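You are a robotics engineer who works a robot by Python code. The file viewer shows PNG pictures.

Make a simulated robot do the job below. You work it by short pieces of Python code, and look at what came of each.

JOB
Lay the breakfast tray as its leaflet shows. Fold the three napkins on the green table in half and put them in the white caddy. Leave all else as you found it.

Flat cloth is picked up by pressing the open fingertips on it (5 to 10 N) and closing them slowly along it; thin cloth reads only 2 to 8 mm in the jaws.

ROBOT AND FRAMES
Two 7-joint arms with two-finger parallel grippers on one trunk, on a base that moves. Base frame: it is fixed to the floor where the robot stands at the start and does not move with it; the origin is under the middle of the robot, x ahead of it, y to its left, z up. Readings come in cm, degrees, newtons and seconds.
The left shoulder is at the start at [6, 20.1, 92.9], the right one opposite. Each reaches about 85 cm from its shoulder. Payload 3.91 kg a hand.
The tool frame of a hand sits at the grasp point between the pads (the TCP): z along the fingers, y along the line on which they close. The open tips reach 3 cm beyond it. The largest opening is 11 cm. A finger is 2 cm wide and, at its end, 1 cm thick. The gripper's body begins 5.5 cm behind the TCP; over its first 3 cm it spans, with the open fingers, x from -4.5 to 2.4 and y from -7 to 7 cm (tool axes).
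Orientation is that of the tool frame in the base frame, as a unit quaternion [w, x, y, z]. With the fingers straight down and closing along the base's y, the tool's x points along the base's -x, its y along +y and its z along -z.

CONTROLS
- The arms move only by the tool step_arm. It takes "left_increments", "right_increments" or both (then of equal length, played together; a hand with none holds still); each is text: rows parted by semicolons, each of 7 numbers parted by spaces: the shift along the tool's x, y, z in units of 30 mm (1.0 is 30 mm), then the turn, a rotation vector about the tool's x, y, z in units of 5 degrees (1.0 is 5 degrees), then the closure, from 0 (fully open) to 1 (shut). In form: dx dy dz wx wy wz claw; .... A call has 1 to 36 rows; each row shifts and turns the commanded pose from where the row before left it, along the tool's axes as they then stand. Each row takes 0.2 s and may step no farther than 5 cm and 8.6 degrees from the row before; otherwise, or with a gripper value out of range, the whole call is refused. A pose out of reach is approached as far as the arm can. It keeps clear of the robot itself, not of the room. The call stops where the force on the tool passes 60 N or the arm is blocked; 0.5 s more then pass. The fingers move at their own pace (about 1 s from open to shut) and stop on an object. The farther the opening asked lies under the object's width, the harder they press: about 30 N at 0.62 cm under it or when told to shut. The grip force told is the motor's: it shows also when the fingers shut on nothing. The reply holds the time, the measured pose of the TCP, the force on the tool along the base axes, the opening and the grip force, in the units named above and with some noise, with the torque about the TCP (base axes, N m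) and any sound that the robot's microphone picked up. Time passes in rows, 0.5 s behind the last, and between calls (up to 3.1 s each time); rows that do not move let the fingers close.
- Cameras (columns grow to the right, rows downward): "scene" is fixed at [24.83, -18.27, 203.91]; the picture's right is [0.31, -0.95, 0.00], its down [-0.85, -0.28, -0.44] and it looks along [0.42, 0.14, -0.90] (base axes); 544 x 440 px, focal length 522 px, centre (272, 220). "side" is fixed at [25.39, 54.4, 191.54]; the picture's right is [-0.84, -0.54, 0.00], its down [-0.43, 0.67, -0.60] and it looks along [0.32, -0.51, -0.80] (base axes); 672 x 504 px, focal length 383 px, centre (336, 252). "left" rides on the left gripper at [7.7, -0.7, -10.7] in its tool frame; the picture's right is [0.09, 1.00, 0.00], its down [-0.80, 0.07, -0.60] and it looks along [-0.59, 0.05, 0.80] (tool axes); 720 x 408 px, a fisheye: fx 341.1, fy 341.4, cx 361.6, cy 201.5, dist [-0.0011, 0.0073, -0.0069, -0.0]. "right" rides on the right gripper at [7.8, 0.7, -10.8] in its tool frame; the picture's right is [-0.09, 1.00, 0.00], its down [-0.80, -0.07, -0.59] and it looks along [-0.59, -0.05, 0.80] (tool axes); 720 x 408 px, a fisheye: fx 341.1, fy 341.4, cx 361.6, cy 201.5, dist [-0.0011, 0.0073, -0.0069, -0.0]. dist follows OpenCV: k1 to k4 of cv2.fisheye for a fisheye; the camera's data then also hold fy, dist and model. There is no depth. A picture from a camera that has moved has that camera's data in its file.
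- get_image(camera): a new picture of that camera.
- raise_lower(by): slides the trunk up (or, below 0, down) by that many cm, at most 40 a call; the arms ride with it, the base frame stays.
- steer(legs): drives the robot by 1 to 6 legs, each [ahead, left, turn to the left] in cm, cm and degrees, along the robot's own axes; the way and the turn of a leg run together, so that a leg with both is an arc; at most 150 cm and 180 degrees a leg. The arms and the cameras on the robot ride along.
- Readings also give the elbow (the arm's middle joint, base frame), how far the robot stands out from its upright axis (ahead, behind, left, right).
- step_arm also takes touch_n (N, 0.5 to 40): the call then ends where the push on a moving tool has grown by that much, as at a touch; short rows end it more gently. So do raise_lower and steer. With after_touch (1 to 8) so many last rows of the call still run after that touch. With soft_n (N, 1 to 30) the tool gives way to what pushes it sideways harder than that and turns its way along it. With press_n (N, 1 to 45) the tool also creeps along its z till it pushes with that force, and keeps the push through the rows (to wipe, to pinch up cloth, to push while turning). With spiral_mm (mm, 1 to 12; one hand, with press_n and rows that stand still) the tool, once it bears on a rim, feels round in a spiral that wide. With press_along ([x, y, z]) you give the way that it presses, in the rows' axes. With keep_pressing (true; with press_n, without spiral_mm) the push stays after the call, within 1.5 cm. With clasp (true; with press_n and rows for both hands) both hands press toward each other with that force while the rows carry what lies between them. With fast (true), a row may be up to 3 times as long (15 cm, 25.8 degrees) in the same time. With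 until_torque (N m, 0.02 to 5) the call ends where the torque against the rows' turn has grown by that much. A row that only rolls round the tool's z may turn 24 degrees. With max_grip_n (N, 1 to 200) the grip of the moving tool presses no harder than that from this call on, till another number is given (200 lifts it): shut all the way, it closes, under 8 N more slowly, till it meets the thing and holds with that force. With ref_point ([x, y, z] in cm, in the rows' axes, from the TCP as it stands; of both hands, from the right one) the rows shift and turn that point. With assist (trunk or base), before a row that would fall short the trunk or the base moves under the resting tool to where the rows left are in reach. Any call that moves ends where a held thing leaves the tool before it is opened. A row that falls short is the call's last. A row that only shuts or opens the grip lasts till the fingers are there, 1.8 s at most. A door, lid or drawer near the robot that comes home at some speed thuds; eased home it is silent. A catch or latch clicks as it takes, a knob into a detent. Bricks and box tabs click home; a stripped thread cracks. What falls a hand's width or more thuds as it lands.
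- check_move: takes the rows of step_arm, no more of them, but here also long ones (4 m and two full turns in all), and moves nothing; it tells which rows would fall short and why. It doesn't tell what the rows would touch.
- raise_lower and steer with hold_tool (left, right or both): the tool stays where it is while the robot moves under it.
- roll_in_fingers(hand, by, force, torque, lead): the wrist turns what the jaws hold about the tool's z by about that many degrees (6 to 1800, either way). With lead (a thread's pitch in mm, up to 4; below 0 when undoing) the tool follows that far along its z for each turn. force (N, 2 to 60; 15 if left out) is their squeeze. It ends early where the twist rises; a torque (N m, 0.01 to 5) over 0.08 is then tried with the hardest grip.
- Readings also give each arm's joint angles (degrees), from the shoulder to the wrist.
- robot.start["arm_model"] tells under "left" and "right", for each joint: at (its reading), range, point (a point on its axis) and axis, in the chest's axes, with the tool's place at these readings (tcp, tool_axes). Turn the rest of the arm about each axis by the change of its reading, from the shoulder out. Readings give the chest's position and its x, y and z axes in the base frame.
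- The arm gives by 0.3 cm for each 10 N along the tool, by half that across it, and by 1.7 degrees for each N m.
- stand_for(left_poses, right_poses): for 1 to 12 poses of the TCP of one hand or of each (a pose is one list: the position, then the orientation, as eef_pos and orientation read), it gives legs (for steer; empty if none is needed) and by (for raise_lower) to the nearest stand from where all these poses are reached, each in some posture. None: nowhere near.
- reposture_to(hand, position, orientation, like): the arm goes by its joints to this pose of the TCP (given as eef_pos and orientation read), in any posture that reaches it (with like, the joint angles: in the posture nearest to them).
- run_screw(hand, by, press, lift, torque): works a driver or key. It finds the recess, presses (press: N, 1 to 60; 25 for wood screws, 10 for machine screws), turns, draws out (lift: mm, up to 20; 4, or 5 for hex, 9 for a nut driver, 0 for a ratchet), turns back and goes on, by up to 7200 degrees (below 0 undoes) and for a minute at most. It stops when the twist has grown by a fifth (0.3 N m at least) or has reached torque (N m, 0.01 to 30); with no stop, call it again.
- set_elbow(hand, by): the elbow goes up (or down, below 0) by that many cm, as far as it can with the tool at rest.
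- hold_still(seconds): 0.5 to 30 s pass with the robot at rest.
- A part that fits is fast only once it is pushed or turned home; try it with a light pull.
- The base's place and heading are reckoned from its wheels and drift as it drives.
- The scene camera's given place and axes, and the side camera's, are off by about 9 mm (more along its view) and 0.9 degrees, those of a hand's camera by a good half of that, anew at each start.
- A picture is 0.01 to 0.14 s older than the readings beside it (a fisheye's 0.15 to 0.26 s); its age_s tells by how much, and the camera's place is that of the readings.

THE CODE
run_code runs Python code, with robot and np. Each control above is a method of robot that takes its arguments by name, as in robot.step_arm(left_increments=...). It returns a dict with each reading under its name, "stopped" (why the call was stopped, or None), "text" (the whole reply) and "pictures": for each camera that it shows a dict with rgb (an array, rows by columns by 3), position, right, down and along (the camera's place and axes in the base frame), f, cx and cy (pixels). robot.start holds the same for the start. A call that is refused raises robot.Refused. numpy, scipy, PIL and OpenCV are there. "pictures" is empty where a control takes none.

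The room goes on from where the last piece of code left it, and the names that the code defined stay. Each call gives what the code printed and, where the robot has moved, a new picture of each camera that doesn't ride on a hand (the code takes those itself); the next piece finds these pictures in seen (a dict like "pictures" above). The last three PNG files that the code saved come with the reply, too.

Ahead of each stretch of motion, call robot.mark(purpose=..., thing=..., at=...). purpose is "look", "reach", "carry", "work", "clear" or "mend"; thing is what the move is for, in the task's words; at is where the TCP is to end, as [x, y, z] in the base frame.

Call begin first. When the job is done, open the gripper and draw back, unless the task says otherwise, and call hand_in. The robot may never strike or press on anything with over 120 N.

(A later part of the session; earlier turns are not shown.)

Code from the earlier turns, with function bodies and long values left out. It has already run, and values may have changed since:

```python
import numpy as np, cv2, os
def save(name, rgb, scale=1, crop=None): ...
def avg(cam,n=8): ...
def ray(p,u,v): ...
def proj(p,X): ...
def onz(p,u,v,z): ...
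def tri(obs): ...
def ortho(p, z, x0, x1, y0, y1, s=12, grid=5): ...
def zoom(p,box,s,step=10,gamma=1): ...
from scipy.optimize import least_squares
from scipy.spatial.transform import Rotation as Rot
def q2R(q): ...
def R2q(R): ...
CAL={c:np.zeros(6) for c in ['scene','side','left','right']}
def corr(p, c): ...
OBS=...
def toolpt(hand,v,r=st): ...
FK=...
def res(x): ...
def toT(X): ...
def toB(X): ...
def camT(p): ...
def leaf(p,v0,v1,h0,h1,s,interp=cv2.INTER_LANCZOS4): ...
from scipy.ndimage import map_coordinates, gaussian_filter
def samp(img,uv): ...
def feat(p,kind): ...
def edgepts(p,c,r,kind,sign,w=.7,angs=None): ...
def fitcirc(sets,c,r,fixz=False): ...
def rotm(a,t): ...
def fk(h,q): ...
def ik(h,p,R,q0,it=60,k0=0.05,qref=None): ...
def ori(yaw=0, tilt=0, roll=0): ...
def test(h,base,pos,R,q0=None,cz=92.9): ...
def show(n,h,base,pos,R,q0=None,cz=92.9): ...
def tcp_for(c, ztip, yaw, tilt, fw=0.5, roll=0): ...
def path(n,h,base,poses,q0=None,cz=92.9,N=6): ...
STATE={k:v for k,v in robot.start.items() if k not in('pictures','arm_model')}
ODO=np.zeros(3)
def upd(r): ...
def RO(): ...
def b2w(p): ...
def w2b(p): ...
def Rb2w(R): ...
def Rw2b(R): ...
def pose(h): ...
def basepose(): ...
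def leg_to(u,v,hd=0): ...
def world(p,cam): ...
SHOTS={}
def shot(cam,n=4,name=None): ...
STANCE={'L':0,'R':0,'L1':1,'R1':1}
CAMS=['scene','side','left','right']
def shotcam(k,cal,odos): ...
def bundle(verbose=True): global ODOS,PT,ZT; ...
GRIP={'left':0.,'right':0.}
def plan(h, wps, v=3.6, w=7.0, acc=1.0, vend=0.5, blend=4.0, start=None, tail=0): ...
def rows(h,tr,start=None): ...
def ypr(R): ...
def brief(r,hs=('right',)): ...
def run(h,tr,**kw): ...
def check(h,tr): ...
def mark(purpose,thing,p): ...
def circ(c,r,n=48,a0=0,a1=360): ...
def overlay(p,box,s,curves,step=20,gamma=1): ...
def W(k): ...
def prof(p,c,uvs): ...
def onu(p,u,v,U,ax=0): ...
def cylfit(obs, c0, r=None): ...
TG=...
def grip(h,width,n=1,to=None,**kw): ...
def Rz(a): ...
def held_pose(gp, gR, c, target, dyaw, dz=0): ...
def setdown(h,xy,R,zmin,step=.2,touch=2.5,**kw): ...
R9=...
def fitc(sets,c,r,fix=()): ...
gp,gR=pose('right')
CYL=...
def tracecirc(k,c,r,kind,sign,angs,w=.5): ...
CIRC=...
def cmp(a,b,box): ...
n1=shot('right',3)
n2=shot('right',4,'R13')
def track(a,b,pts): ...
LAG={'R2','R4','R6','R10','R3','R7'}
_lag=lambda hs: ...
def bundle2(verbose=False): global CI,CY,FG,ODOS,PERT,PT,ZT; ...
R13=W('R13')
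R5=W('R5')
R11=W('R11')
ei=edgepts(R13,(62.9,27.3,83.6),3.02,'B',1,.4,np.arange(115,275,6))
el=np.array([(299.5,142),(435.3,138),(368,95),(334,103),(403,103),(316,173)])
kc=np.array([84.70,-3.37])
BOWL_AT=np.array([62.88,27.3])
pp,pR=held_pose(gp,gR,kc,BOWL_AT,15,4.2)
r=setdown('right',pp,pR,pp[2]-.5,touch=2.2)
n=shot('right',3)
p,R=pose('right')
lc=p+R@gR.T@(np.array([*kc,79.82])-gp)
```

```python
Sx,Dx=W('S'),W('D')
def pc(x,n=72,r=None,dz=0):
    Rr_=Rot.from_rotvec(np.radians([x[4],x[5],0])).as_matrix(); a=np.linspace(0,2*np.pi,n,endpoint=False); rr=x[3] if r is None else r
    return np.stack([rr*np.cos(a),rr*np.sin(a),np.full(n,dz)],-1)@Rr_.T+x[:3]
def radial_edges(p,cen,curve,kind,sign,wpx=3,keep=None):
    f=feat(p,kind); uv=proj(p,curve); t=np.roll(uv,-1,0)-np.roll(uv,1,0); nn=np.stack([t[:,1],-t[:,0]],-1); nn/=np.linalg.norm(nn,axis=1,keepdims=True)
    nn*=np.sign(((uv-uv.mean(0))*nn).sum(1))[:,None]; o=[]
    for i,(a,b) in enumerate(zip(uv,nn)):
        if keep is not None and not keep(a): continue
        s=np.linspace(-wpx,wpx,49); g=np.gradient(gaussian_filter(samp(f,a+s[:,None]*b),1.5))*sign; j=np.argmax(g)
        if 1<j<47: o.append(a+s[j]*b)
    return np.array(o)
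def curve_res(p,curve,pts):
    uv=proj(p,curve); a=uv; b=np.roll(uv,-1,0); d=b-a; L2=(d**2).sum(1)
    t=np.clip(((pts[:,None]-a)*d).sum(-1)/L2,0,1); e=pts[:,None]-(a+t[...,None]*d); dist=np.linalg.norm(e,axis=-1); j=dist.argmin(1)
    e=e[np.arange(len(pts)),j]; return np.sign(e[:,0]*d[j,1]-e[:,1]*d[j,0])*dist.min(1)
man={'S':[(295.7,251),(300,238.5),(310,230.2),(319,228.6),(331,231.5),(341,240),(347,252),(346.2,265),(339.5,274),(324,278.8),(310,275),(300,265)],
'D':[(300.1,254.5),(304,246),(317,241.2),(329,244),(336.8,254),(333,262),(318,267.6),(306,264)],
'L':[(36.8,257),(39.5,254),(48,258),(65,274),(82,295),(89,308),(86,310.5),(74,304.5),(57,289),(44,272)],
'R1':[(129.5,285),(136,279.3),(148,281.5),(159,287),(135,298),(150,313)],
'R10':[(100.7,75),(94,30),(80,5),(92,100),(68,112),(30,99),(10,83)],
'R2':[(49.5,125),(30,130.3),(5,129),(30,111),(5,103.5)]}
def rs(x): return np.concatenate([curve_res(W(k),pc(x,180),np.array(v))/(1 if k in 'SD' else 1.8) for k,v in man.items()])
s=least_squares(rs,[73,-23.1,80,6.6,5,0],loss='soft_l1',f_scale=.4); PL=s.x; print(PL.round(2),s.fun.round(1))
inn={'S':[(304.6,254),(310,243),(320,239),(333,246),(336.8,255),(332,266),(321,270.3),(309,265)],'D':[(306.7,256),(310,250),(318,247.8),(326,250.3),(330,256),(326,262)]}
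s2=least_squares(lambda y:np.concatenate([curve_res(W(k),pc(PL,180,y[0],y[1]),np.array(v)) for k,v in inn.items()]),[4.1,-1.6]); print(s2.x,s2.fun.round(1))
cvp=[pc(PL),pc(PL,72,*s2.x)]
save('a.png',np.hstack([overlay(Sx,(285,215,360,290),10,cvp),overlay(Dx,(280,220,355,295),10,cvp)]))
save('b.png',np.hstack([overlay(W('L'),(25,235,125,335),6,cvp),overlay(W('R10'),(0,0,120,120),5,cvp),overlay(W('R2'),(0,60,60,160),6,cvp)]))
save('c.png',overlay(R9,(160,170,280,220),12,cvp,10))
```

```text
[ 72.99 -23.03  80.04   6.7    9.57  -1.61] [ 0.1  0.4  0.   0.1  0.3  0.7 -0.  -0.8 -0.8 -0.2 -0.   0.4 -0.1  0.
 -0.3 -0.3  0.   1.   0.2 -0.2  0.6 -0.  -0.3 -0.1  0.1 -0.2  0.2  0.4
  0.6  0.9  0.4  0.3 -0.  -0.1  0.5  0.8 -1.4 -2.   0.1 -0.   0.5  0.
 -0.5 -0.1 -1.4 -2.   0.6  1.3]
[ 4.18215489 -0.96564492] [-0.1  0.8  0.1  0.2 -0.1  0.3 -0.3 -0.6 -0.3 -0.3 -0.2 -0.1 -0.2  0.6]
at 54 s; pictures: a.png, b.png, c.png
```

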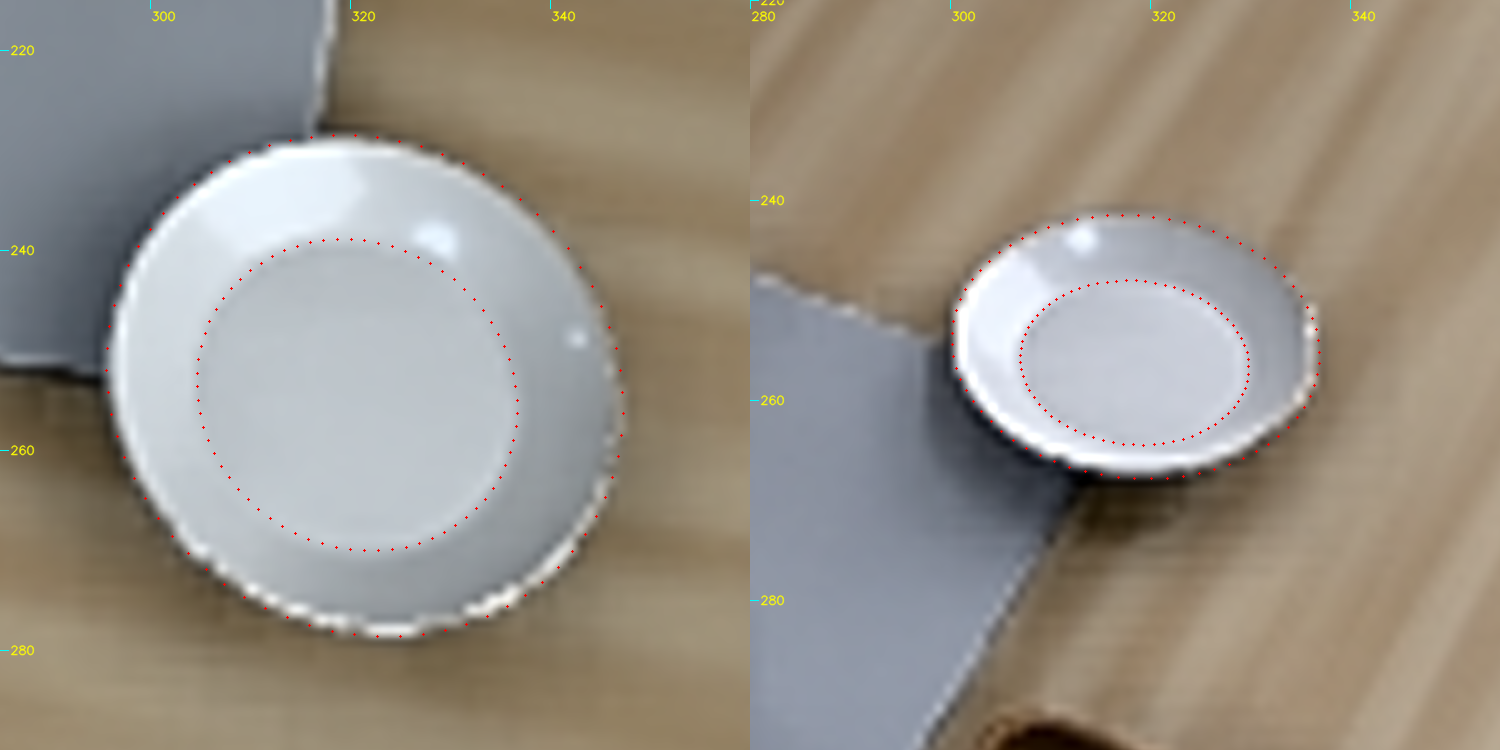

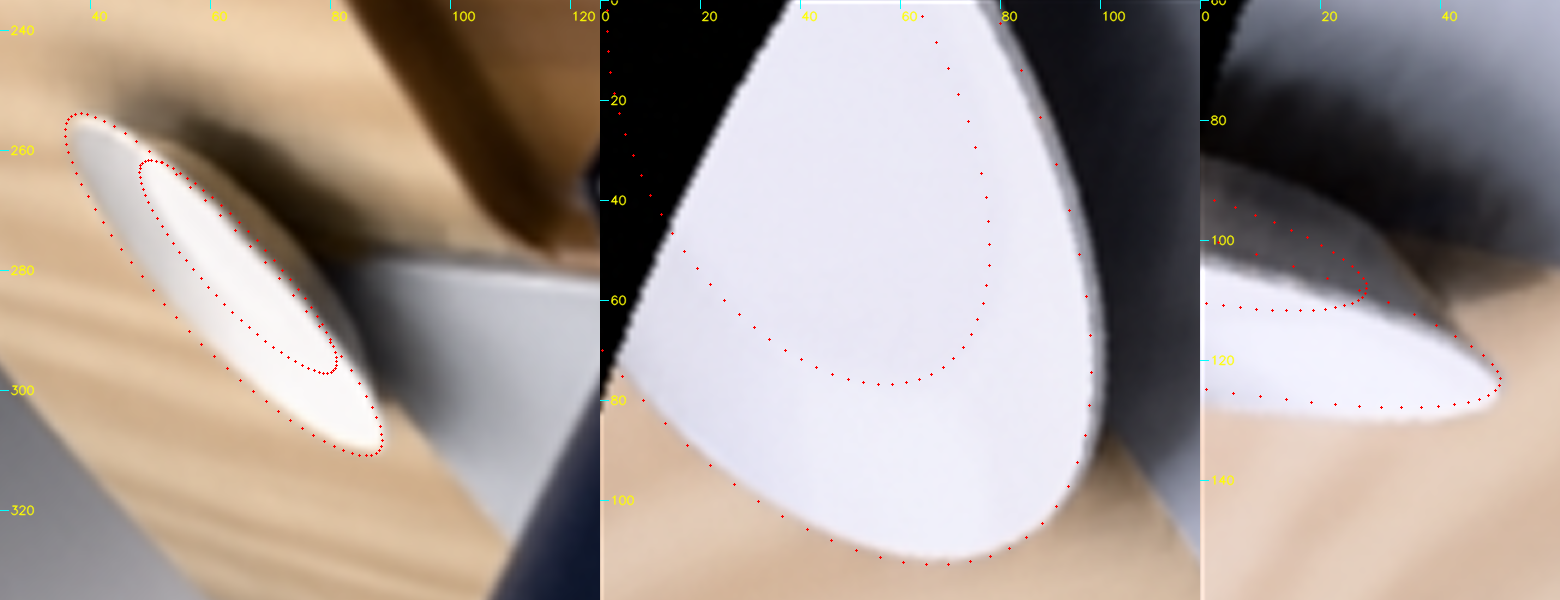

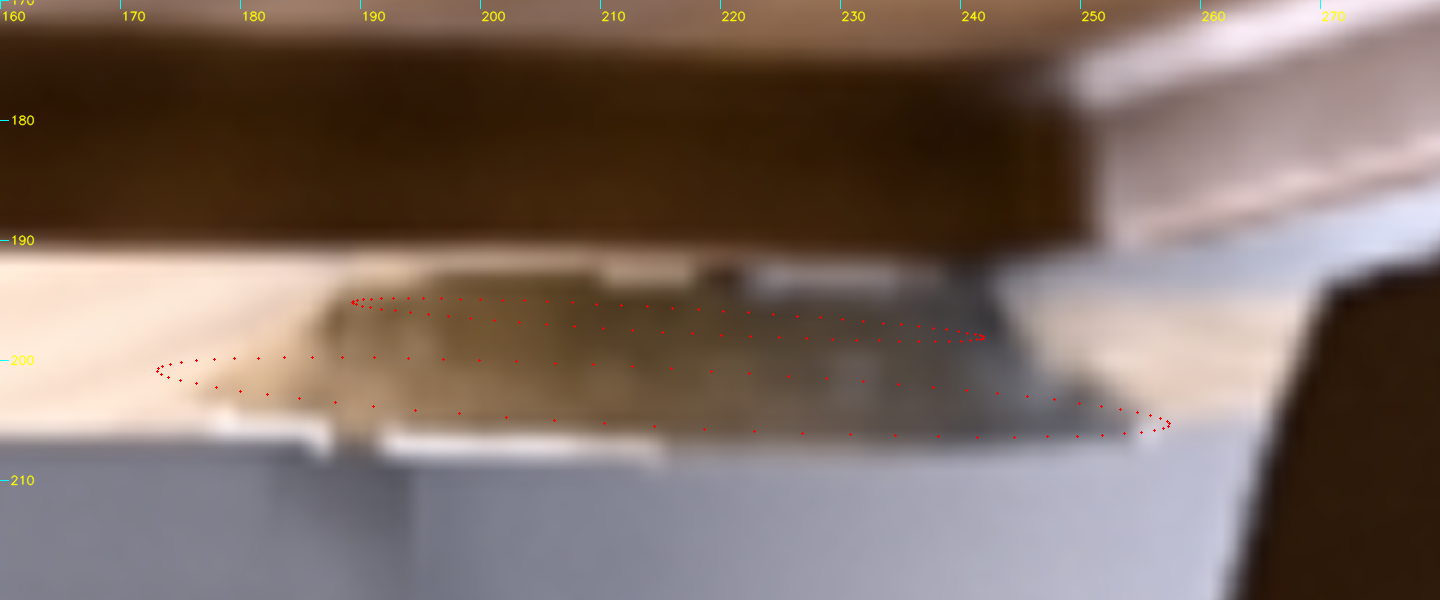

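```python
RP=Rot.from_rotvec(np.radians([PL[4],PL[5],0])).as_matrix()
def rimgrasp(c,Rp,yaw,e,depth,roll,r=6.55,off=0.0):
    # e: elevation of the tool over the plate's plane; tips go depth past the rim
    R=Rp@ori(yaw,90-e,roll); d=np.array([np.cos(np.radians(yaw)),np.sin(np.radians(yaw)),0])
    rim=np.array(c)+Rp@(-r*d+[0,0,-.05]); upv=Rp@(np.sin(np.radians(e))*d+[0,0,np.cos(np.radians(e))])
    return rim+(depth-3)*R[:,2]+off*upv,R,rim,upv
def lowpts(p,R,w):
    o={}
    for n,pts in {'tip':[(x,s*(w/2+1),3) for x in(-1,1) for s in(-1,1)],'step':[(x,s*(w/2+1.6),.8) for x in(-1,1) for s in(-1,1)],'rail':[(x,s*5.5,-5.5) for x in(-4.5,2.4) for s in(-1,1)],'house':[(x,s*7,-7.5) for x in(-4.5,2.4) for s in(-1,1)]}.items():
        X=p+np.array(pts)@R.T; o[n]=X[X[:,2].argmin()].round(1).tolist()
    return o
p0,R0_=pose('right')
for roll in (90,-90):
    pg,Rg,rim,upv=rimgrasp(PL[:3],RP,-32,31,1.9,roll); pre=pg-4.5*Rg[:,2]
    pp,pR,_,_=rimgrasp([*TG['plate'],80.6],np.eye(3),-30,33,1.9,roll)
    print(roll,pg.round(1),ypr(Rg),'cam',(pg+Rg@[8,0,-11.5]).round(1),lowpts(pg,Rg,2.0),lowpts(pp,pR,.4))
    tr=plan('right',[(p0+[-1.5,-.5,6],R0_,3),(np.array([62,-3,95]),Rot.from_rotvec(.65*Rot.from_matrix(Rg@R0_.T).as_rotvec()).as_matrix()@R0_),(pre+[-1,0,3],Rg),(pg,Rg),(pg+[0,0,6],Rg),(pp+[0,0,6],pR),(pp,pR)])
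    check('right',tr)
    q=np.array(STATE['right_joint angles']); b=basepose()
    for i,(a,Rr_,_) in enumerate(tr):
        q,ep,er,P_=test('right',b,a,Rr_,q)
        if i%5==0 or i==len(tr)-1: print('   ',i,q.round(0),round(ep,1),P_[3].round(0))
```

```text
90 [ 66.6 -19.2  81. ] (np.float64(-26.1), np.float64(55.7)) cam [62.3 -8.3 88.7] {'tip': [67.5, -20.3, 77.6], 'step': [65.6, -19.2, 78.3], 'rail': [57.9, -18.7, 79.0], 'house': [55.8, -17.3, 78.9]} {'tip': [56.9, 3.3, 78.5], 'step': [55.0, 4.4, 79.2], 'rail': [47.0, 5.0, 79.5], 'house': [44.8, 6.2, 79.4]}
38 rows: every row is in reach
    0 [-27.  48.  22.  82. -49.  58.  52.] 0.0 [ 40.  -0. 118.]
    5 [-25.  31.  16.  95. -46.  49.  66.] 0.0 [ 33.  -6. 123.]
    10 [-27.  16.  -2. 112. -57.  31. 101.] 0.0 [ 26. -10. 125.]
    15 [-52.  12. -45. 120. -81.  17. 149.] 0.0 [ 22.  -9. 126.]
    20 [  64.   79.  104.  125. -137.   96.  158.] 0.0 [ 32. -33.  89.]
    25 [  66.   89.  102.  115. -150.   90.  160.] 0.0 [ 32. -32.  83.]
    30 [  44.   88.   96.  128. -151.  115.  172.] 1.9 [ 42. -25.  86.]
    35 [  23.  102.   87.  132. -164.  115.  172.] 10.8 [ 48. -12.  82.]
    37 [  26.  104.   83.  132. -164.  115.  172.] 9.6 [ 47. -13.  80.]
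-90 [ 66.6 -19.2  81. ] (np.float64(-26.1), np.float64(55.7)) cam [ 53.9 -21.7  86.3] {'tip': [67.5, -20.3, 77.6], 'step': [65.6, -19.2, 78.3], 'rail': [59.0, -16.9, 79.3], 'house': [56.9, -15.6, 79.2]} {'tip': [57.9, 5.0, 78.5], 'step': [56.0, 6.1, 79.2], 'rail': [51.5, 12.8, 79.5], 'house': [49.3, 14.0, 79.4]}
31 rows: every row is in reach
    0 [-27.  48.  22.  82. -49.  58.  52.] 0.0 [ 40.  -0. 118.]
    5 [-24.  32.  17.  93. -50.  61.  38.] 0.0 [ 34.  -6. 122.]
    10 [-15.  16.   6. 110. -68.  49.  21.] 0.0 [ 26. -12. 124.]
    15 [  11.   20.    2.  123. -132.   35.   51.] 0.0 [ 29. -16. 122.]
    20 [  32.   26.   34.  120. -125.   48.   36.] 0.0 [ 30. -21. 119.]
    25 [  -9.   31.   24.  128. -105.   72.   46.] 0.0 [ 35. -10. 121.]
    30 [ -36.   43.   -3.  128. -104.   64.   63.] 0.0 [ 36.   2. 121.]
at 54 s; pictures: scene, side
```

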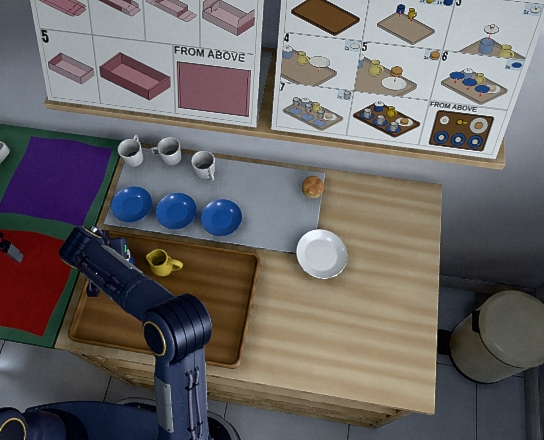

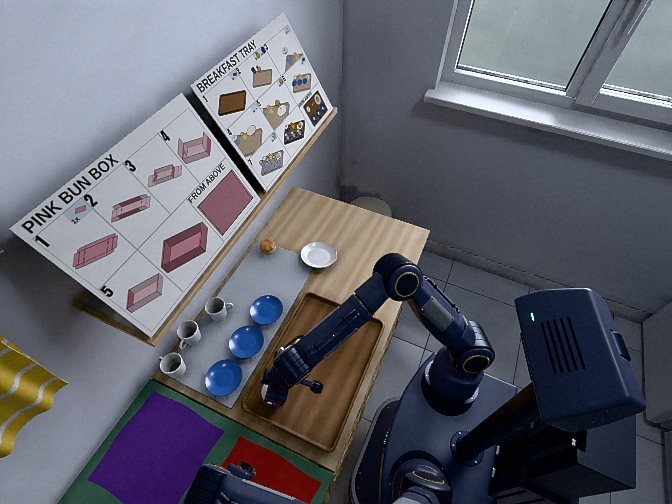

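```python
pg,Rg,rim,upv=rimgrasp(PL[:3],RP,-32,31,1.9,-90,off=.55); pre=pg-3.8*Rg[:,2]
p0,R0_=pose('right')
mark('clear','sugar bowl lid',p0+[-1.5,-.5,6])
r=grip('right',3.4)
mark('reach','white plate',pg)
tr=plan('right',[(p0+[-1.5,-.5,6],R0_),(np.array([62,-3,95]),Rot.from_rotvec(.65*Rot.from_matrix(Rg@R0_.T).as_rotvec()).as_matrix()@R0_,2.2),(pre+[-1,0,3],Rg),(pre,Rg)],tail=2)
c=check('right',tr)
if 'every row' in c['text']:
    r=run('right',tr); print(pre)
    R14=shot('right',5,'R14'); STANCE['R14']=1
    save('a.png',overlay(R14,(160,0,560,300),3.8,cvp+[np.array([rim,rim+1.9*Rg[:,2]])]))
```

```text
right t 55.2 pos [62.11 27.03 87.81] yaw/tilt 14.5 19.9 y [-0.257  0.967 -0.002] F [-0.1, 0.5, 0.4] M [-0.07, -0.01, -0.01] w 3.36 gf 0.0 q [-27.2, 49.1, 22.1, 81.6, -49.7, 57.1, 52.2] chest z 92.9
  >> None | ['left_mean force: [0.05, -0.22, 0.09]', 'right_mean force: [-0.22, 0.84, 0.21]', "right joints allow a turn about the tool's z of: [190.0, -230.0]", 'stops so far: 1']
22 rows: every row is in reach
right t 59.7 pos [ 63.75 -18.08  83.55] yaw/tilt -26.6 55.6 y [-0.413  0.416 -0.81 ] F [0.2, 0.7, 0.1] M [-0.04, 0.06, -0.04] w 2.14 gf 0.0 q [12.0, 25.3, 2.1, 121.3, -139.9, 37.7, 57.4] chest z 92.87
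  >> None | ['left_mean force: [0.05, -0.19, 0.09]', 'right_mean force: [0.33, 0.5, 0.05]', "right joints allow a turn about the tool's z of: [210.0, -270.0]", 'stops so far: 1']
[ 64.0206622  -18.02661592  83.61489825]
at 60 s; pictures: scene, side, a.png
```

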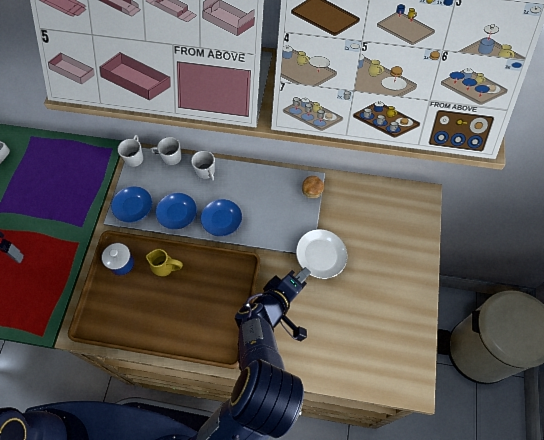

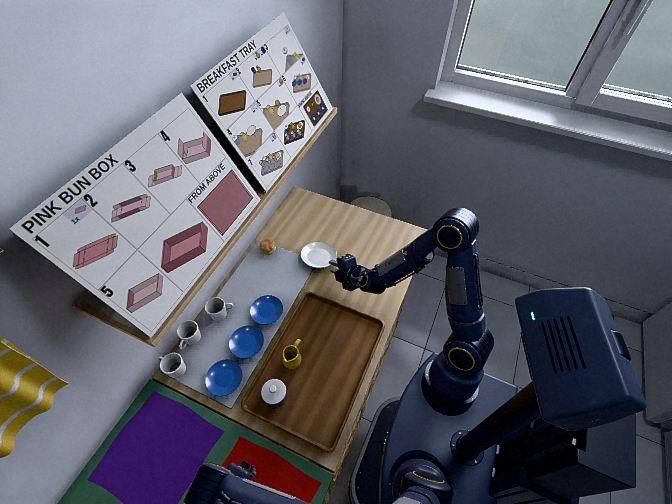

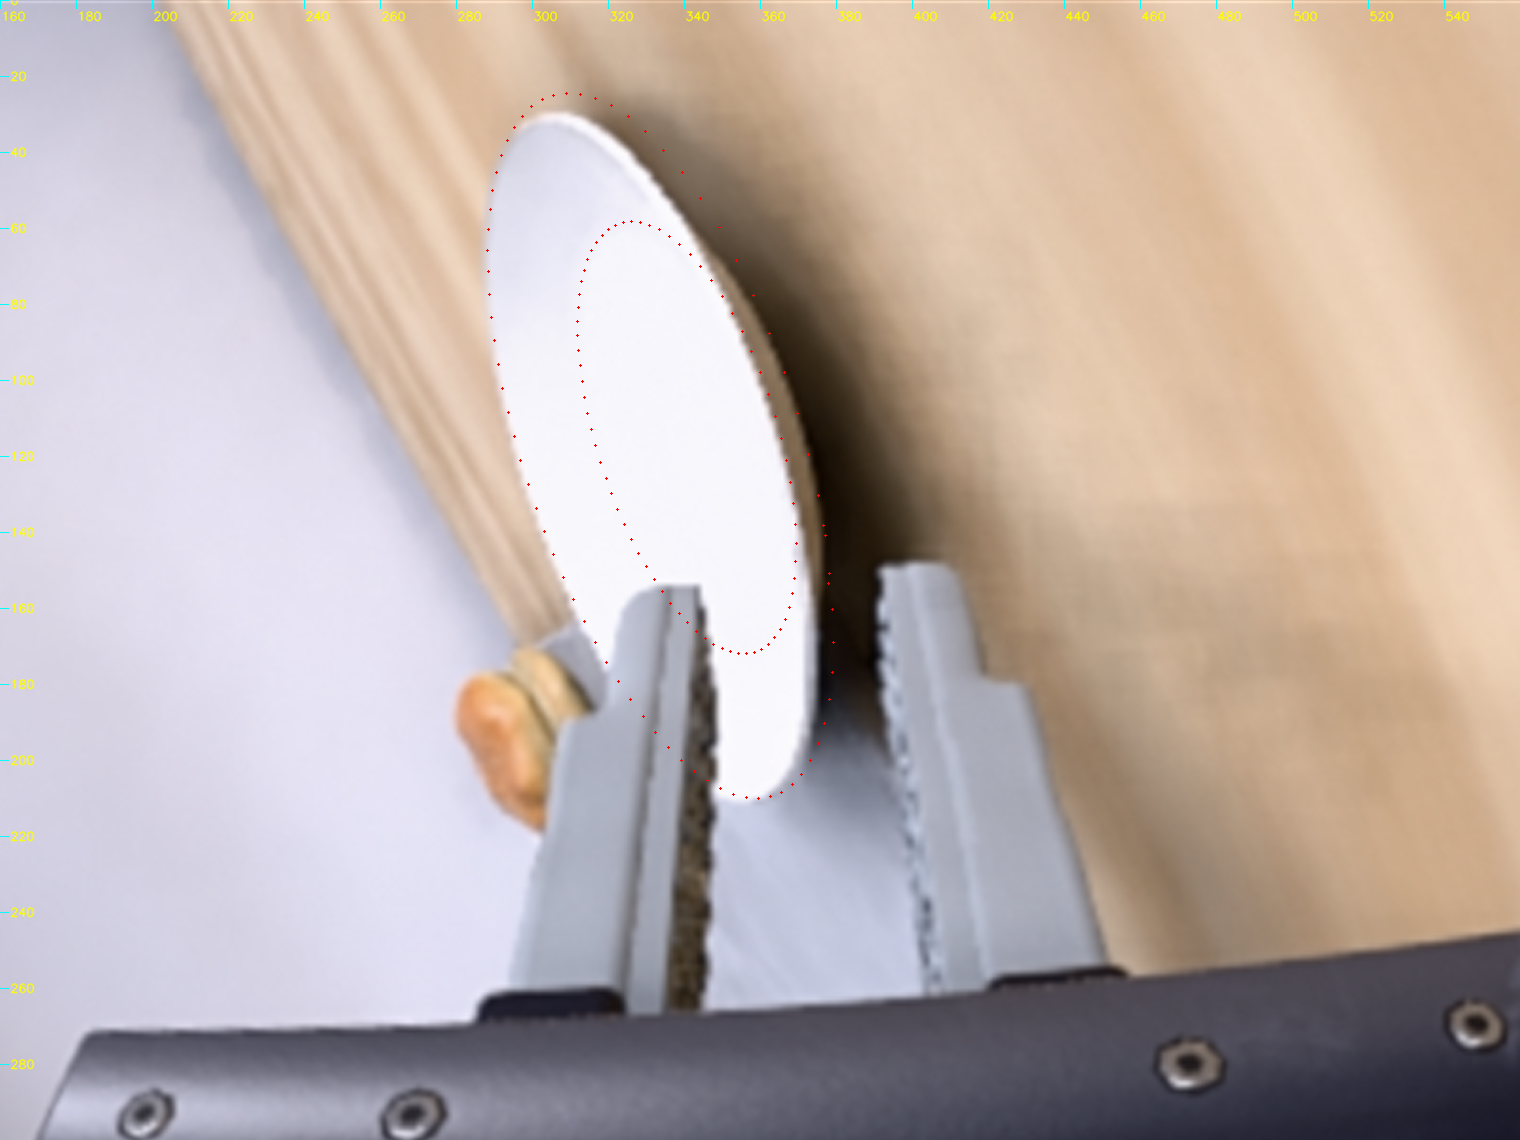

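```python
CMD={'left':None,'right':None}
def cmdpose(h):
    p,R=pose(h)
    if CMD[h] is None: return p,R
    cp,cR=CMD[h]; cp=b2w(cp); cR=Rb2w(cR)
    if np.linalg.norm(cp-p)>1.0: return p,R
    return cp+.35*(p-cp),Rot.from_rotvec(.35*Rot.from_matrix(R@cR.T).as_rotvec()).as_matrix()@cR
def run(h,tr,**kw):
    r=None
    while tr:
        k=len(tr) if len(tr)<=36 else int(np.ceil(len(tr)/np.ceil(len(tr)/36)))
        r=upd(robot.step_arm(**{h+'_increments':rows(h,tr[:k],cmdpose(h))},**kw)); GRIP[h]=tr[k-1][2]
        CMD[h]=None if (r['stopped'] or 'press_n' in kw or 'soft_n' in kw) else (w2b(tr[k-1][0]),Rw2b(tr[k-1][1]))
        tr=tr[k:]; brief(r,(h,))
        if r['stopped']: break
    return r
def grip(h,width,n=1,**kw):
    p,R=cmdpose(h); return run(h,[(p,R,float(np.clip(1-width/11,0,1)))]*n,**kw)
def brief(r,hs=('right',)):
    for h in hs:
        p,R=pose(h); print(h,'t',r.get('clock'),'pos',p.round(2),'yaw/tilt',*ypr(R),'F',r[h+'_force'],'M',r[h+'_wrist_torque'],'w',r[h+'_grip_width'],'gf',r[h+'_grasp_force'],'q',np.round(r[h+'_joint angles']).astype(int).tolist())
    keys=set(k for k in robot.start)
    ex=[l for l in r['text'].split('\n') if l.split(':')[0] not in keys and 'joints allow' not in l and 'stops so far' not in l and not any(l.startswith(o+'_mean') for o in('left','right') if o not in hs)]
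    if ex: print('  >>',ex)
man['R14']=[(306,29.6),(295,35),(288.3,62),(291,105),(303,145),(314,168),(323,37),(337,55),(348,76),(362,105),(370,138),(373.5,168),(371.5,195),(357,210.8)]
def rs(x): return np.concatenate([curve_res(W(k),pc(x,180),np.array(v))/({'S':.7,'D':.7,'R14':1}.get(k,2.5)) for k,v in man.items()])
s=least_squares(rs,PL,loss='soft_l1',f_scale=.7); PL=s.x; print(PL.round(2),s.fun[-14:].round(1))
s2=least_squares(lambda y:np.concatenate([curve_res(W(k),pc(PL,180,y[0],y[1]),np.array(v)) for k,v in inn.items()]),[4.1,-1.6]); print(s2.x)
s3=least_squares(lambda y:np.concatenate([curve_res(W('R14'),pc(PL,180,y[0],y[1]),np.array([(350,70),(362,88),(372,112),(376.5,138)])),curve_res(W('L'),pc(PL,180,y[0],y[1]),np.array([(55,259.5),(68,268),(79,281),(85,293)]))/2,curve_res(W('R2'),pc(PL,180,y[0],y[1]),np.array([(3,86),(20,92)]))/3]),[4.2,-1.7]); print('foot',s3.x,s3.fun.round(1))
cvp=[pc(PL),pc(PL,72,*s2.x),pc(PL,72,*s3.x)]
save('a.png',overlay(R14,(260,10,440,230),5,cvp))
```

```text
[ 73.03 -22.93  80.27   6.59   9.33  -0.57] [ 0.5  0.5  1.1 -0.8 -1.2 -0.8 -0.5  0.4  1.3 -0.6  0.3  0.6  0.5  0.6]
[ 4.19755634 -1.1104534 ]
foot [ 4.07018558 -1.76952373] [ 0.5  0.4 -0.2 -0.2 -0.7 -1.1 -0.8 -1.   0.4  0.1]
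at 60 s; pictures: a.png
```

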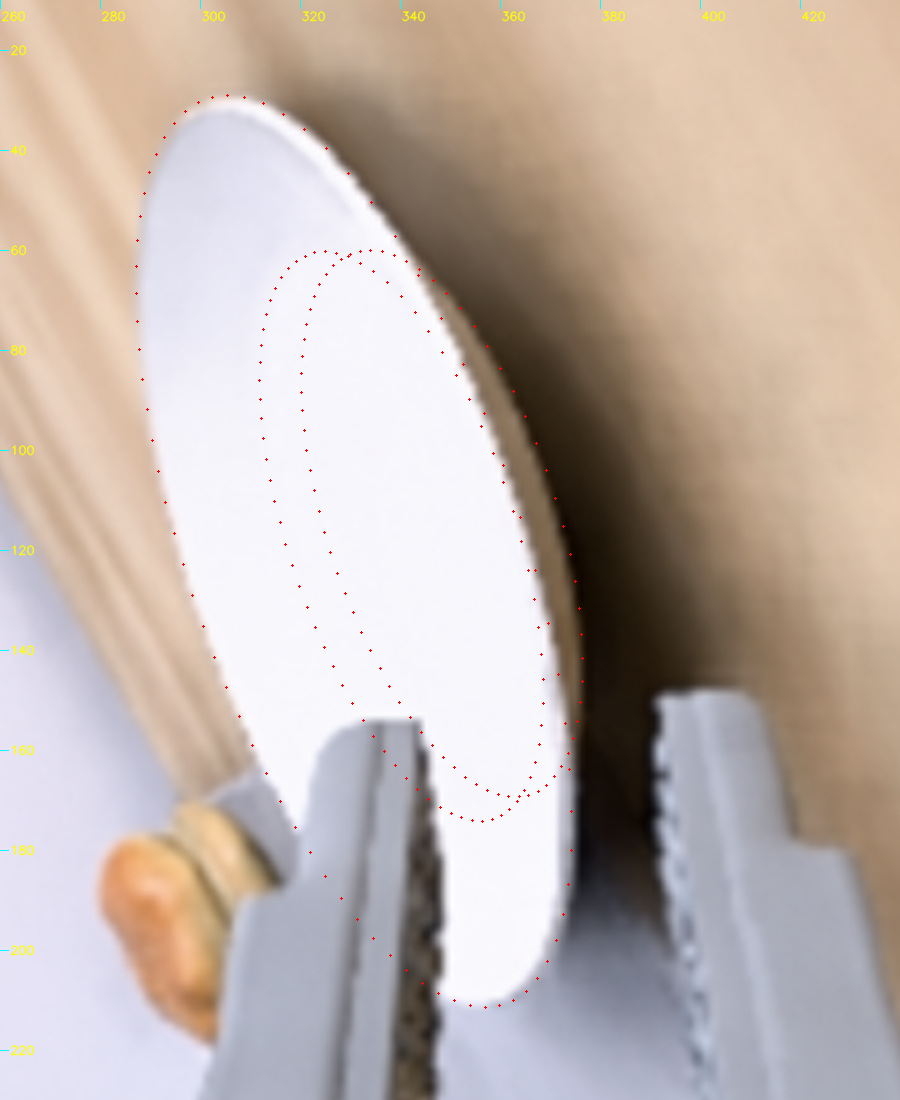

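```python
RP=Rot.from_rotvec(np.radians([PL[4],PL[5],0])).as_matrix()
pg,Rg,rim,upv=rimgrasp(PL[:3]+[0,0,-.1],RP,-32,29,1.85,-90,off=.35); print(pg,ypr(Rg),lowpts(pg,Rg,2.14))
r=run('right',plan('right',[(pg-2.5*Rg[:,2],Rg),(pg,Rg)],v=1.2,blend=1,vend=.3,tail=1),touch_n=4)
R15=shot('right',3)
if not r['stopped']:
    r=grip('right',0,max_grip_n=200); 
    gp,gR=pose('right')
    R16=shot('right',3,'R16'); STANCE['R16']=1
    save('a.png',np.hstack([overlay(R15,(240,0,460,280),3.5,cvp),overlay(R16,(240,0,460,280),3.5,cvp)]))
```

```text
[ 66.75925257 -19.1937036   81.54774429] (np.float64(-26.9), np.float64(56.9)) {'tip': [67.6, -20.3, 78.1], 'step': [65.8, -19.3, 78.8], 'rail': [59.2, -16.9, 79.7], 'house': [57.1, -15.6, 79.5]}
right t 62.5 pos [ 66.85 -19.09  81.6 ] yaw/tilt -26.7 56.8 F [-0.2, 0.5, 0.3] M [-0.01, 0.05, 0.0] w 2.14 gf 0.1 q [14, 32, 2, 115, -144, 38, 59]
right t 63.6 pos [ 66.79 -19.12  81.46] yaw/tilt -26.8 57.0 F [-0.4, 0.4, 0.0] M [0.03, 0.1, 0.01] w 0.41 gf 30.1 q [14, 32, 2, 115, -144, 39, 59]
  >> ['right_mean force: [-0.19, 0.41, -0.01]']
at 64 s; pictures: scene, side, a.png
```

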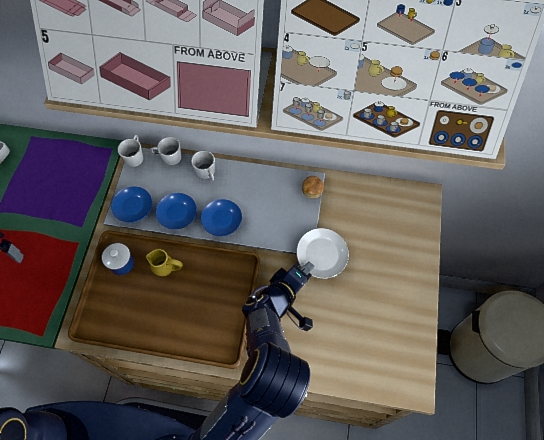

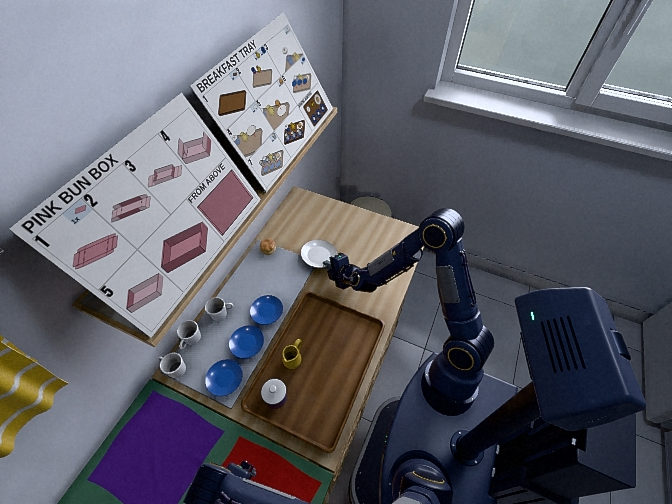

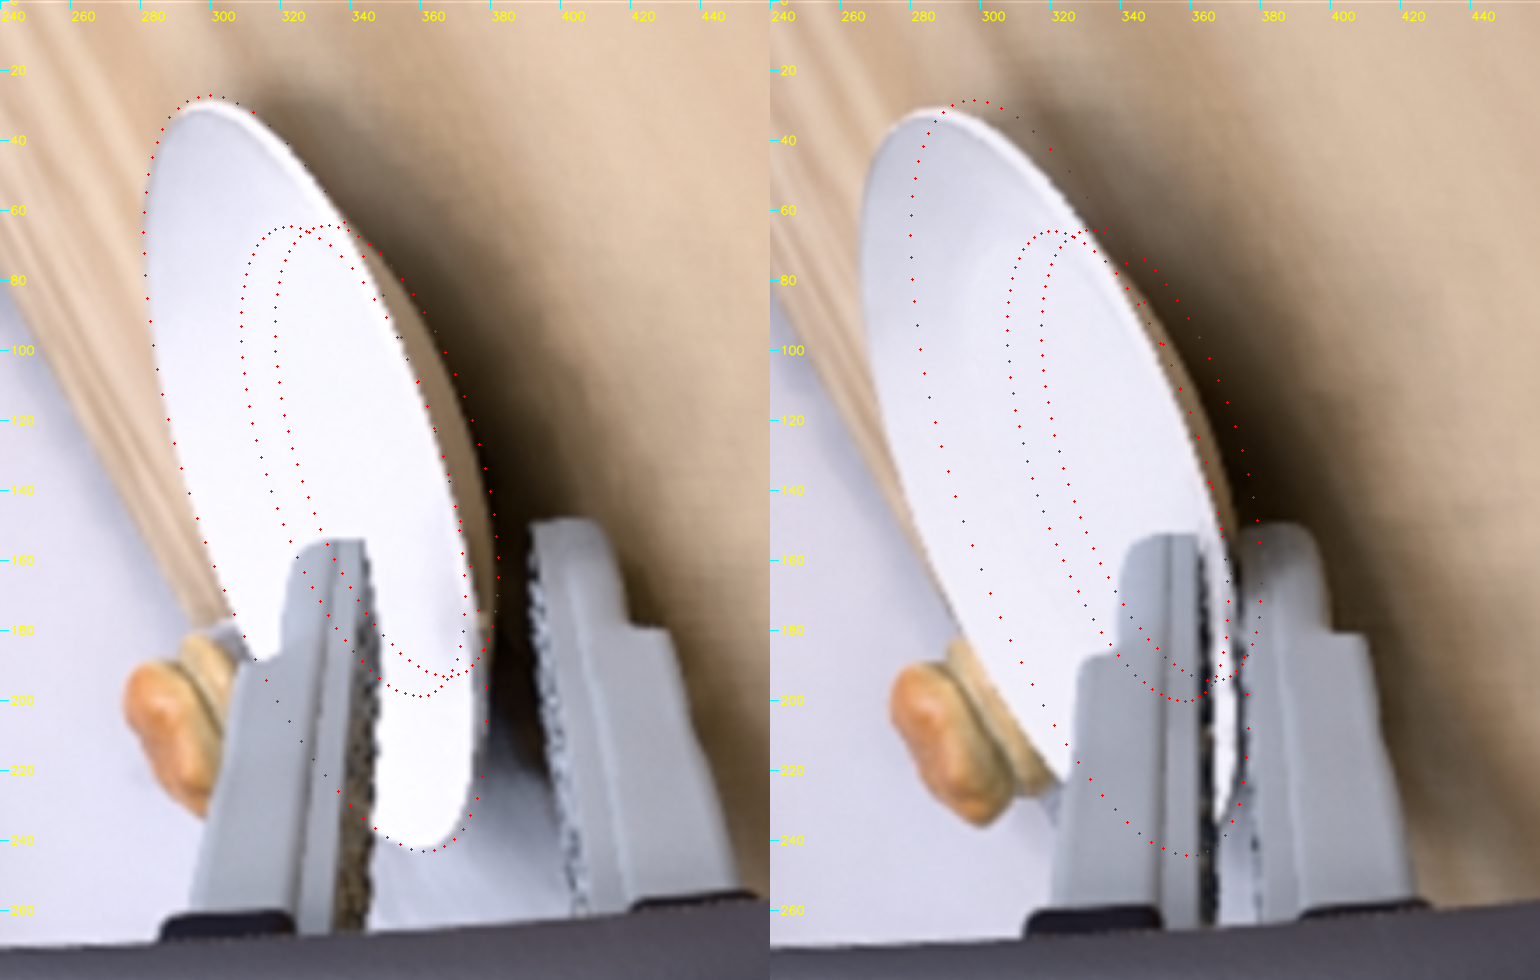

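```python
R16=W('R16')
e16=np.array([(287,30.5),(273,38),(266,60),(268,100),(279,145),(297,187),(321,221),(304,35),(320,50),(335,71),(349,100),(362,135),(370,170),(372.5,205),(370,232)])
s=least_squares(lambda y:curve_res(R16,pc([*y[:3],PL[3],*y[3:]],180),e16),[*PL[:3],*PL[4:]],loss='soft_l1'); y=s.x; print(y.round(2),s.fun.round(1))
PH=np.array([*y[:3],PL[3],*y[3:]]); RH=Rot.from_rotvec(np.radians([y[3],y[4],0])).as_matrix()
c_t=gR.T@(y[:3]-gp); n_t=gR.T@RH[:,2]; print('in tool',c_t.round(2),n_t.round(3),np.degrees(np.arcsin(-n_t[2])))
def plate_place(c_t,n_t,yaw,dip,zfloor,xy):
    # tool pose with the plate's normal leaning by dip toward the far side; lowest foot point on zfloor
    d=np.array([np.cos(np.radians(yaw)),np.sin(np.radians(yaw)),0]); n=np.cos(np.radians(dip))*np.array([0,0,1])+np.sin(np.radians(dip))*d
    a=c_t-np.array([0,0,1.5]); a=a-n_t*(a@n_t); a/=np.linalg.norm(a); b=d-n*(d@n); b/=np.linalg.norm(b)
    R=np.stack([b,np.cross(n,b),n],1)@np.stack([a,np.cross(n_t,a),n_t],1).T
    foot=np.array([xy[0],xy[1],zfloor+4.1*np.sin(np.radians(dip))]); c=foot+1.85*n
    return c-R@c_t,R
for dip in (0,3,5):
    pp,pR=plate_place(c_t,n_t,-28,dip,78.3,TG['plate']); print(dip,pp.round(2),ypr(pR),lowpts(pp,pR,.41))
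save('a.png',overlay(R16,(240,0,460,280),3.5,[pc(PH),pc(PH,72,4.1,-1.8)]))
```

```text
[ 73.14 -23.16  80.81   7.16  -4.78] [ 1.1 -0.2 -0.3  0.1 -0.2 -0.3  1.1 -0.3 -0.4 -0.6  0.2  0.1  0.5  1.
 -1.3]
in tool [ 0.14 -3.61  6.64] [ 0.006 -0.833 -0.554] 33.6413190398116
0 [55.61  4.87 80.82] (np.float64(-27.0), np.float64(56.4)) {'tip': [57.7, 4.9, 78.2], 'step': [55.8, 5.9, 78.9], 'rail': [50.8, 12.3, 79.3], 'house': [48.6, 13.4, 79.1]}
3 [55.74  4.8  81.43] (np.float64(-26.9), np.float64(53.4)) {'tip': [57.7, 4.9, 78.7], 'step': [55.8, 5.9, 79.5], 'rail': [50.9, 12.3, 80.3], 'house': [48.7, 13.4, 80.3]}
5 [55.83  4.75 81.82] (np.float64(-26.9), np.float64(51.4)) {'tip': [57.7, 4.9, 79.0], 'step': [55.8, 5.9, 79.9], 'rail': [51.0, 12.2, 80.9], 'house': [48.7, 13.4, 81.0]}
at 64 s; pictures: a.png
```

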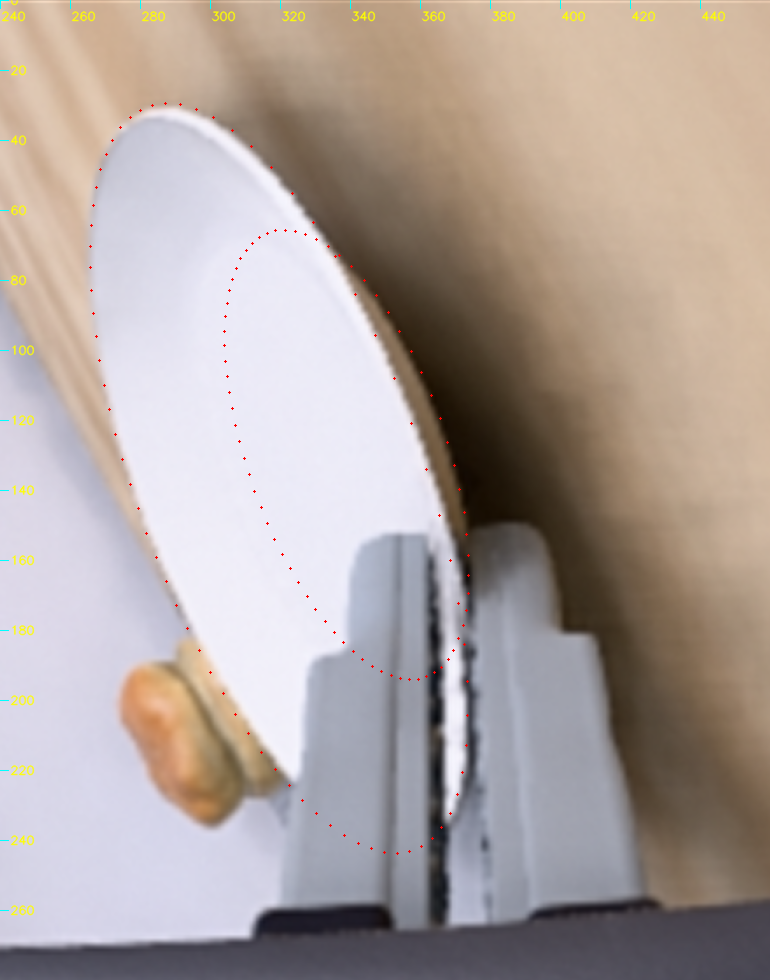

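```python
pp,pR=plate_place(c_t,n_t,-28,3,78.3,TG['plate'])
mark('carry','white plate',pp)
tr=plan('right',[(gp+[-.5,0,5.5],Rot.from_rotvec(.3*Rot.from_matrix(pR@gR.T).as_rotvec()).as_matrix()@gR),(pp+[0,-1,6],pR),(pp+[0,0,1.2],pR)],v=3,blend=3,tail=1)
c=check('right',tr)
if 'every row' in c['text']:
    r=run('right',tr); print(pp)
    R17=shot('right',4); p,R=pose('right')
    cc=p+R@c_t; nn=R@n_t; rv=np.degrees(np.cross([0,0,1],nn)); PH2=np.array([*cc,PL[3],rv[0],rv[1]]); print(PH2.round(2))
    save('a.png',overlay(R17,(160,0,560,300),3.5,[pc(PH2),pc(PH2,72,4.1,-1.8)]))
```

```text
16 rows: every row is in reach
right t 67.2 pos [55.67  4.82 82.58] yaw/tilt -26.5 53.6 F [-0.2, 0.4, -1.4] M [0.02, 0.14, 0.01] w 0.41 gf 29.8 q [-23, 38, 12, 129, -105, 67, 54]
[55.7372077   4.79856286 81.42595573]
[62.32  1.37 81.55  6.59  1.41  2.35]
at 67 s; pictures: scene, side, a.png
```

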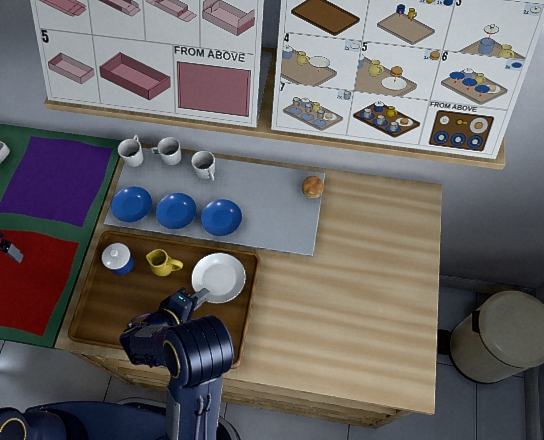

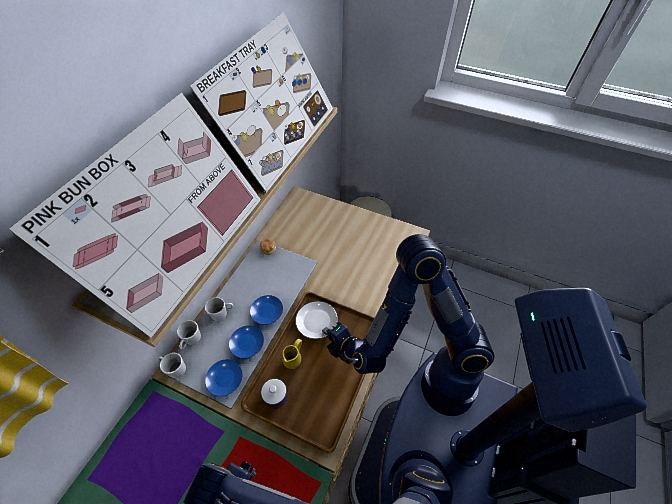

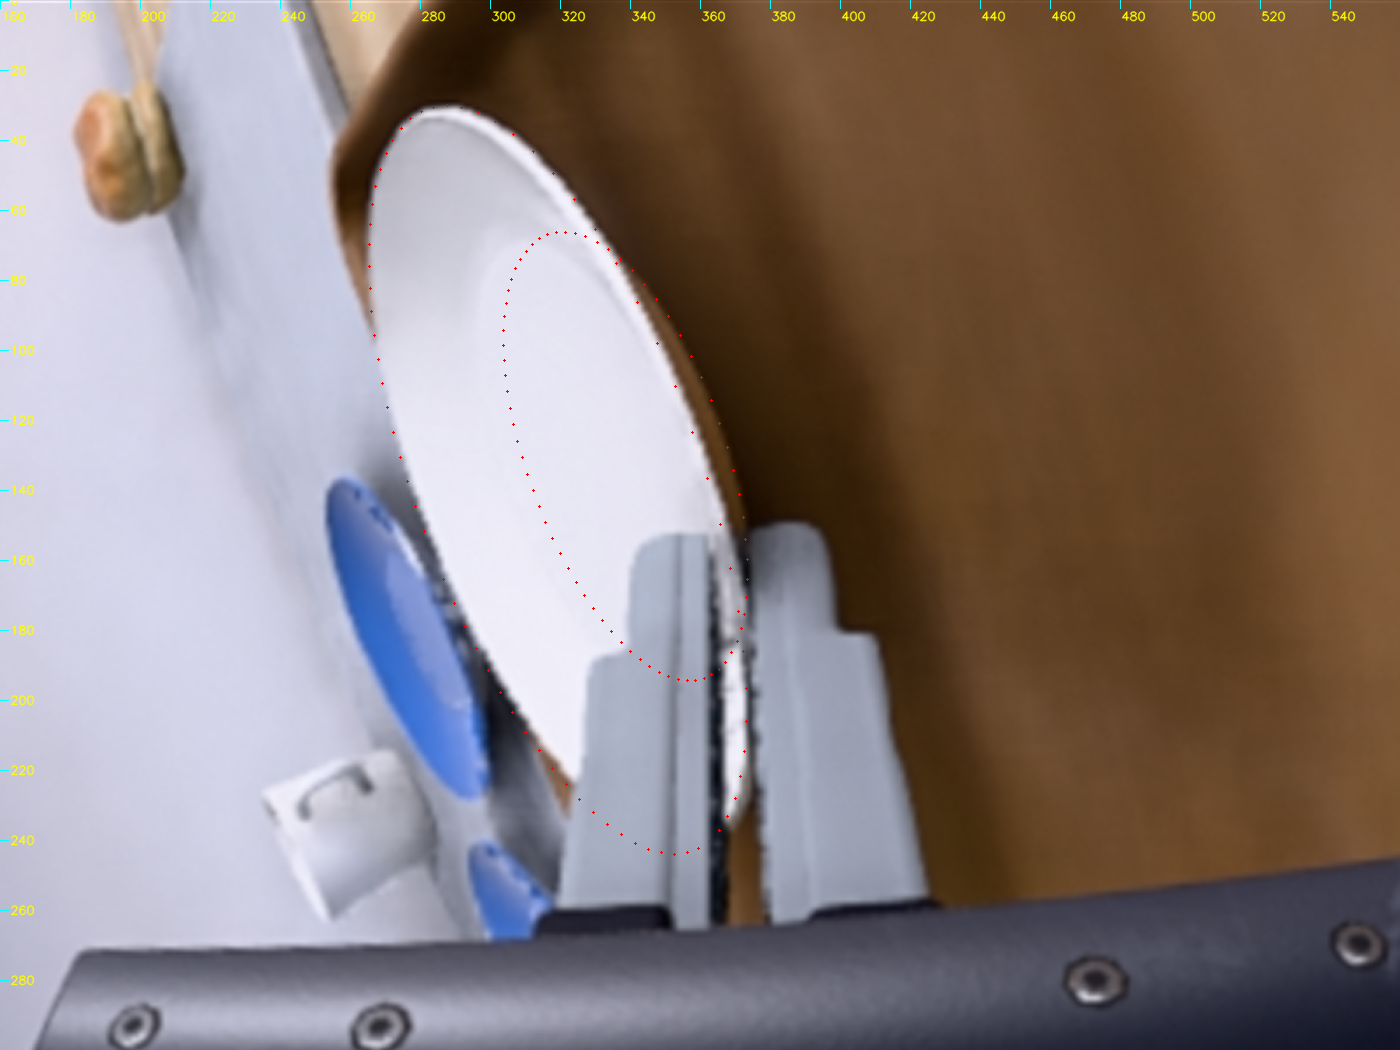

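```python
r=setdown('right',pp,pR,pp[2]-.4,step=.15,touch=2.2); print(pose('right')[0]-pp)
mark('clear','white plate',pp+[-4,2,3])
r=grip('right',1.5)
n=shot('right',3)
PF=np.array([*TG['plate'],80.15,6.59,0,0])
save('a.png',overlay(n,(160,0,560,300),3.5,[pc(PF),pc(PF,72,4.1,-1.8)]))
print('bun',cylfit([(W('R2'),146,145),(W('R2'),200,151),(W('R3'),134,205),(W('R3'),194,207),(W('R6'),208,144),(W('R6'),268.5,147),(W('R10'),165,207),(W('R10'),230,215),(R17,190,25.5),(R17,195,63.5)],[92,-18.5,2.7]))
bc=np.array([91.8,-18.5]); print(prof(W('R3'),bc,[(134,205),(194,207),(133,182),(196.5,188),(165,221),(170,175)]),prof(W('R6'),bc,[(208,144),(268.5,147),(208,126),(272,125),(235,161)]))
```

```text
right t 69.8 pos [55.74  4.86 81.43] yaw/tilt -27.2 53.6 F [0.8, -0.3, -0.5] M [-0.02, 0.05, -0.06] w 0.41 gf 29.7 q [-23, 41, 12, 129, -106, 68, 56]
  >> ["stopped in row 11 (right hand): the force on the tool changed by as much as was asked; the commanded pose now lies on the row's line, as far along as the tool got"]
[-0.00128264  0.05731442  0.00404427]
right t 70.7 pos [55.93  4.76 81.75] yaw/tilt -27.1 54.3 F [4.9, -1.5, 10.3] M [-0.1, -0.23, 0.03] w 1.33 gf 0.0 q [-23, 40, 12, 129, -107, 68, 56]
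  >> ['right_mean force: [2.31, -0.21, 4.81]']
bun (array([ 91.58, -18.12,   2.76]), array([ 0.03, -0.05, -0.06, -0.02, -0.03, -0.05, -0.05,  0.09,  0.1 ,
        0.04,  0.  ]))
[[8.124e+01 2.800e+00]
 [8.147e+01 2.720e+00]
 [7.926e+01 2.910e+00]
 [7.978e+01 2.970e+00]
 [8.263e+01 2.000e-02]
 [7.858e+01 5.100e-01]] [[81.28  2.79]
 [81.73  2.73]
 [79.61  2.81]
 [79.68  3.1 ]
 [82.86  0.34]]
at 71 s; pictures: scene, side, a.png
```

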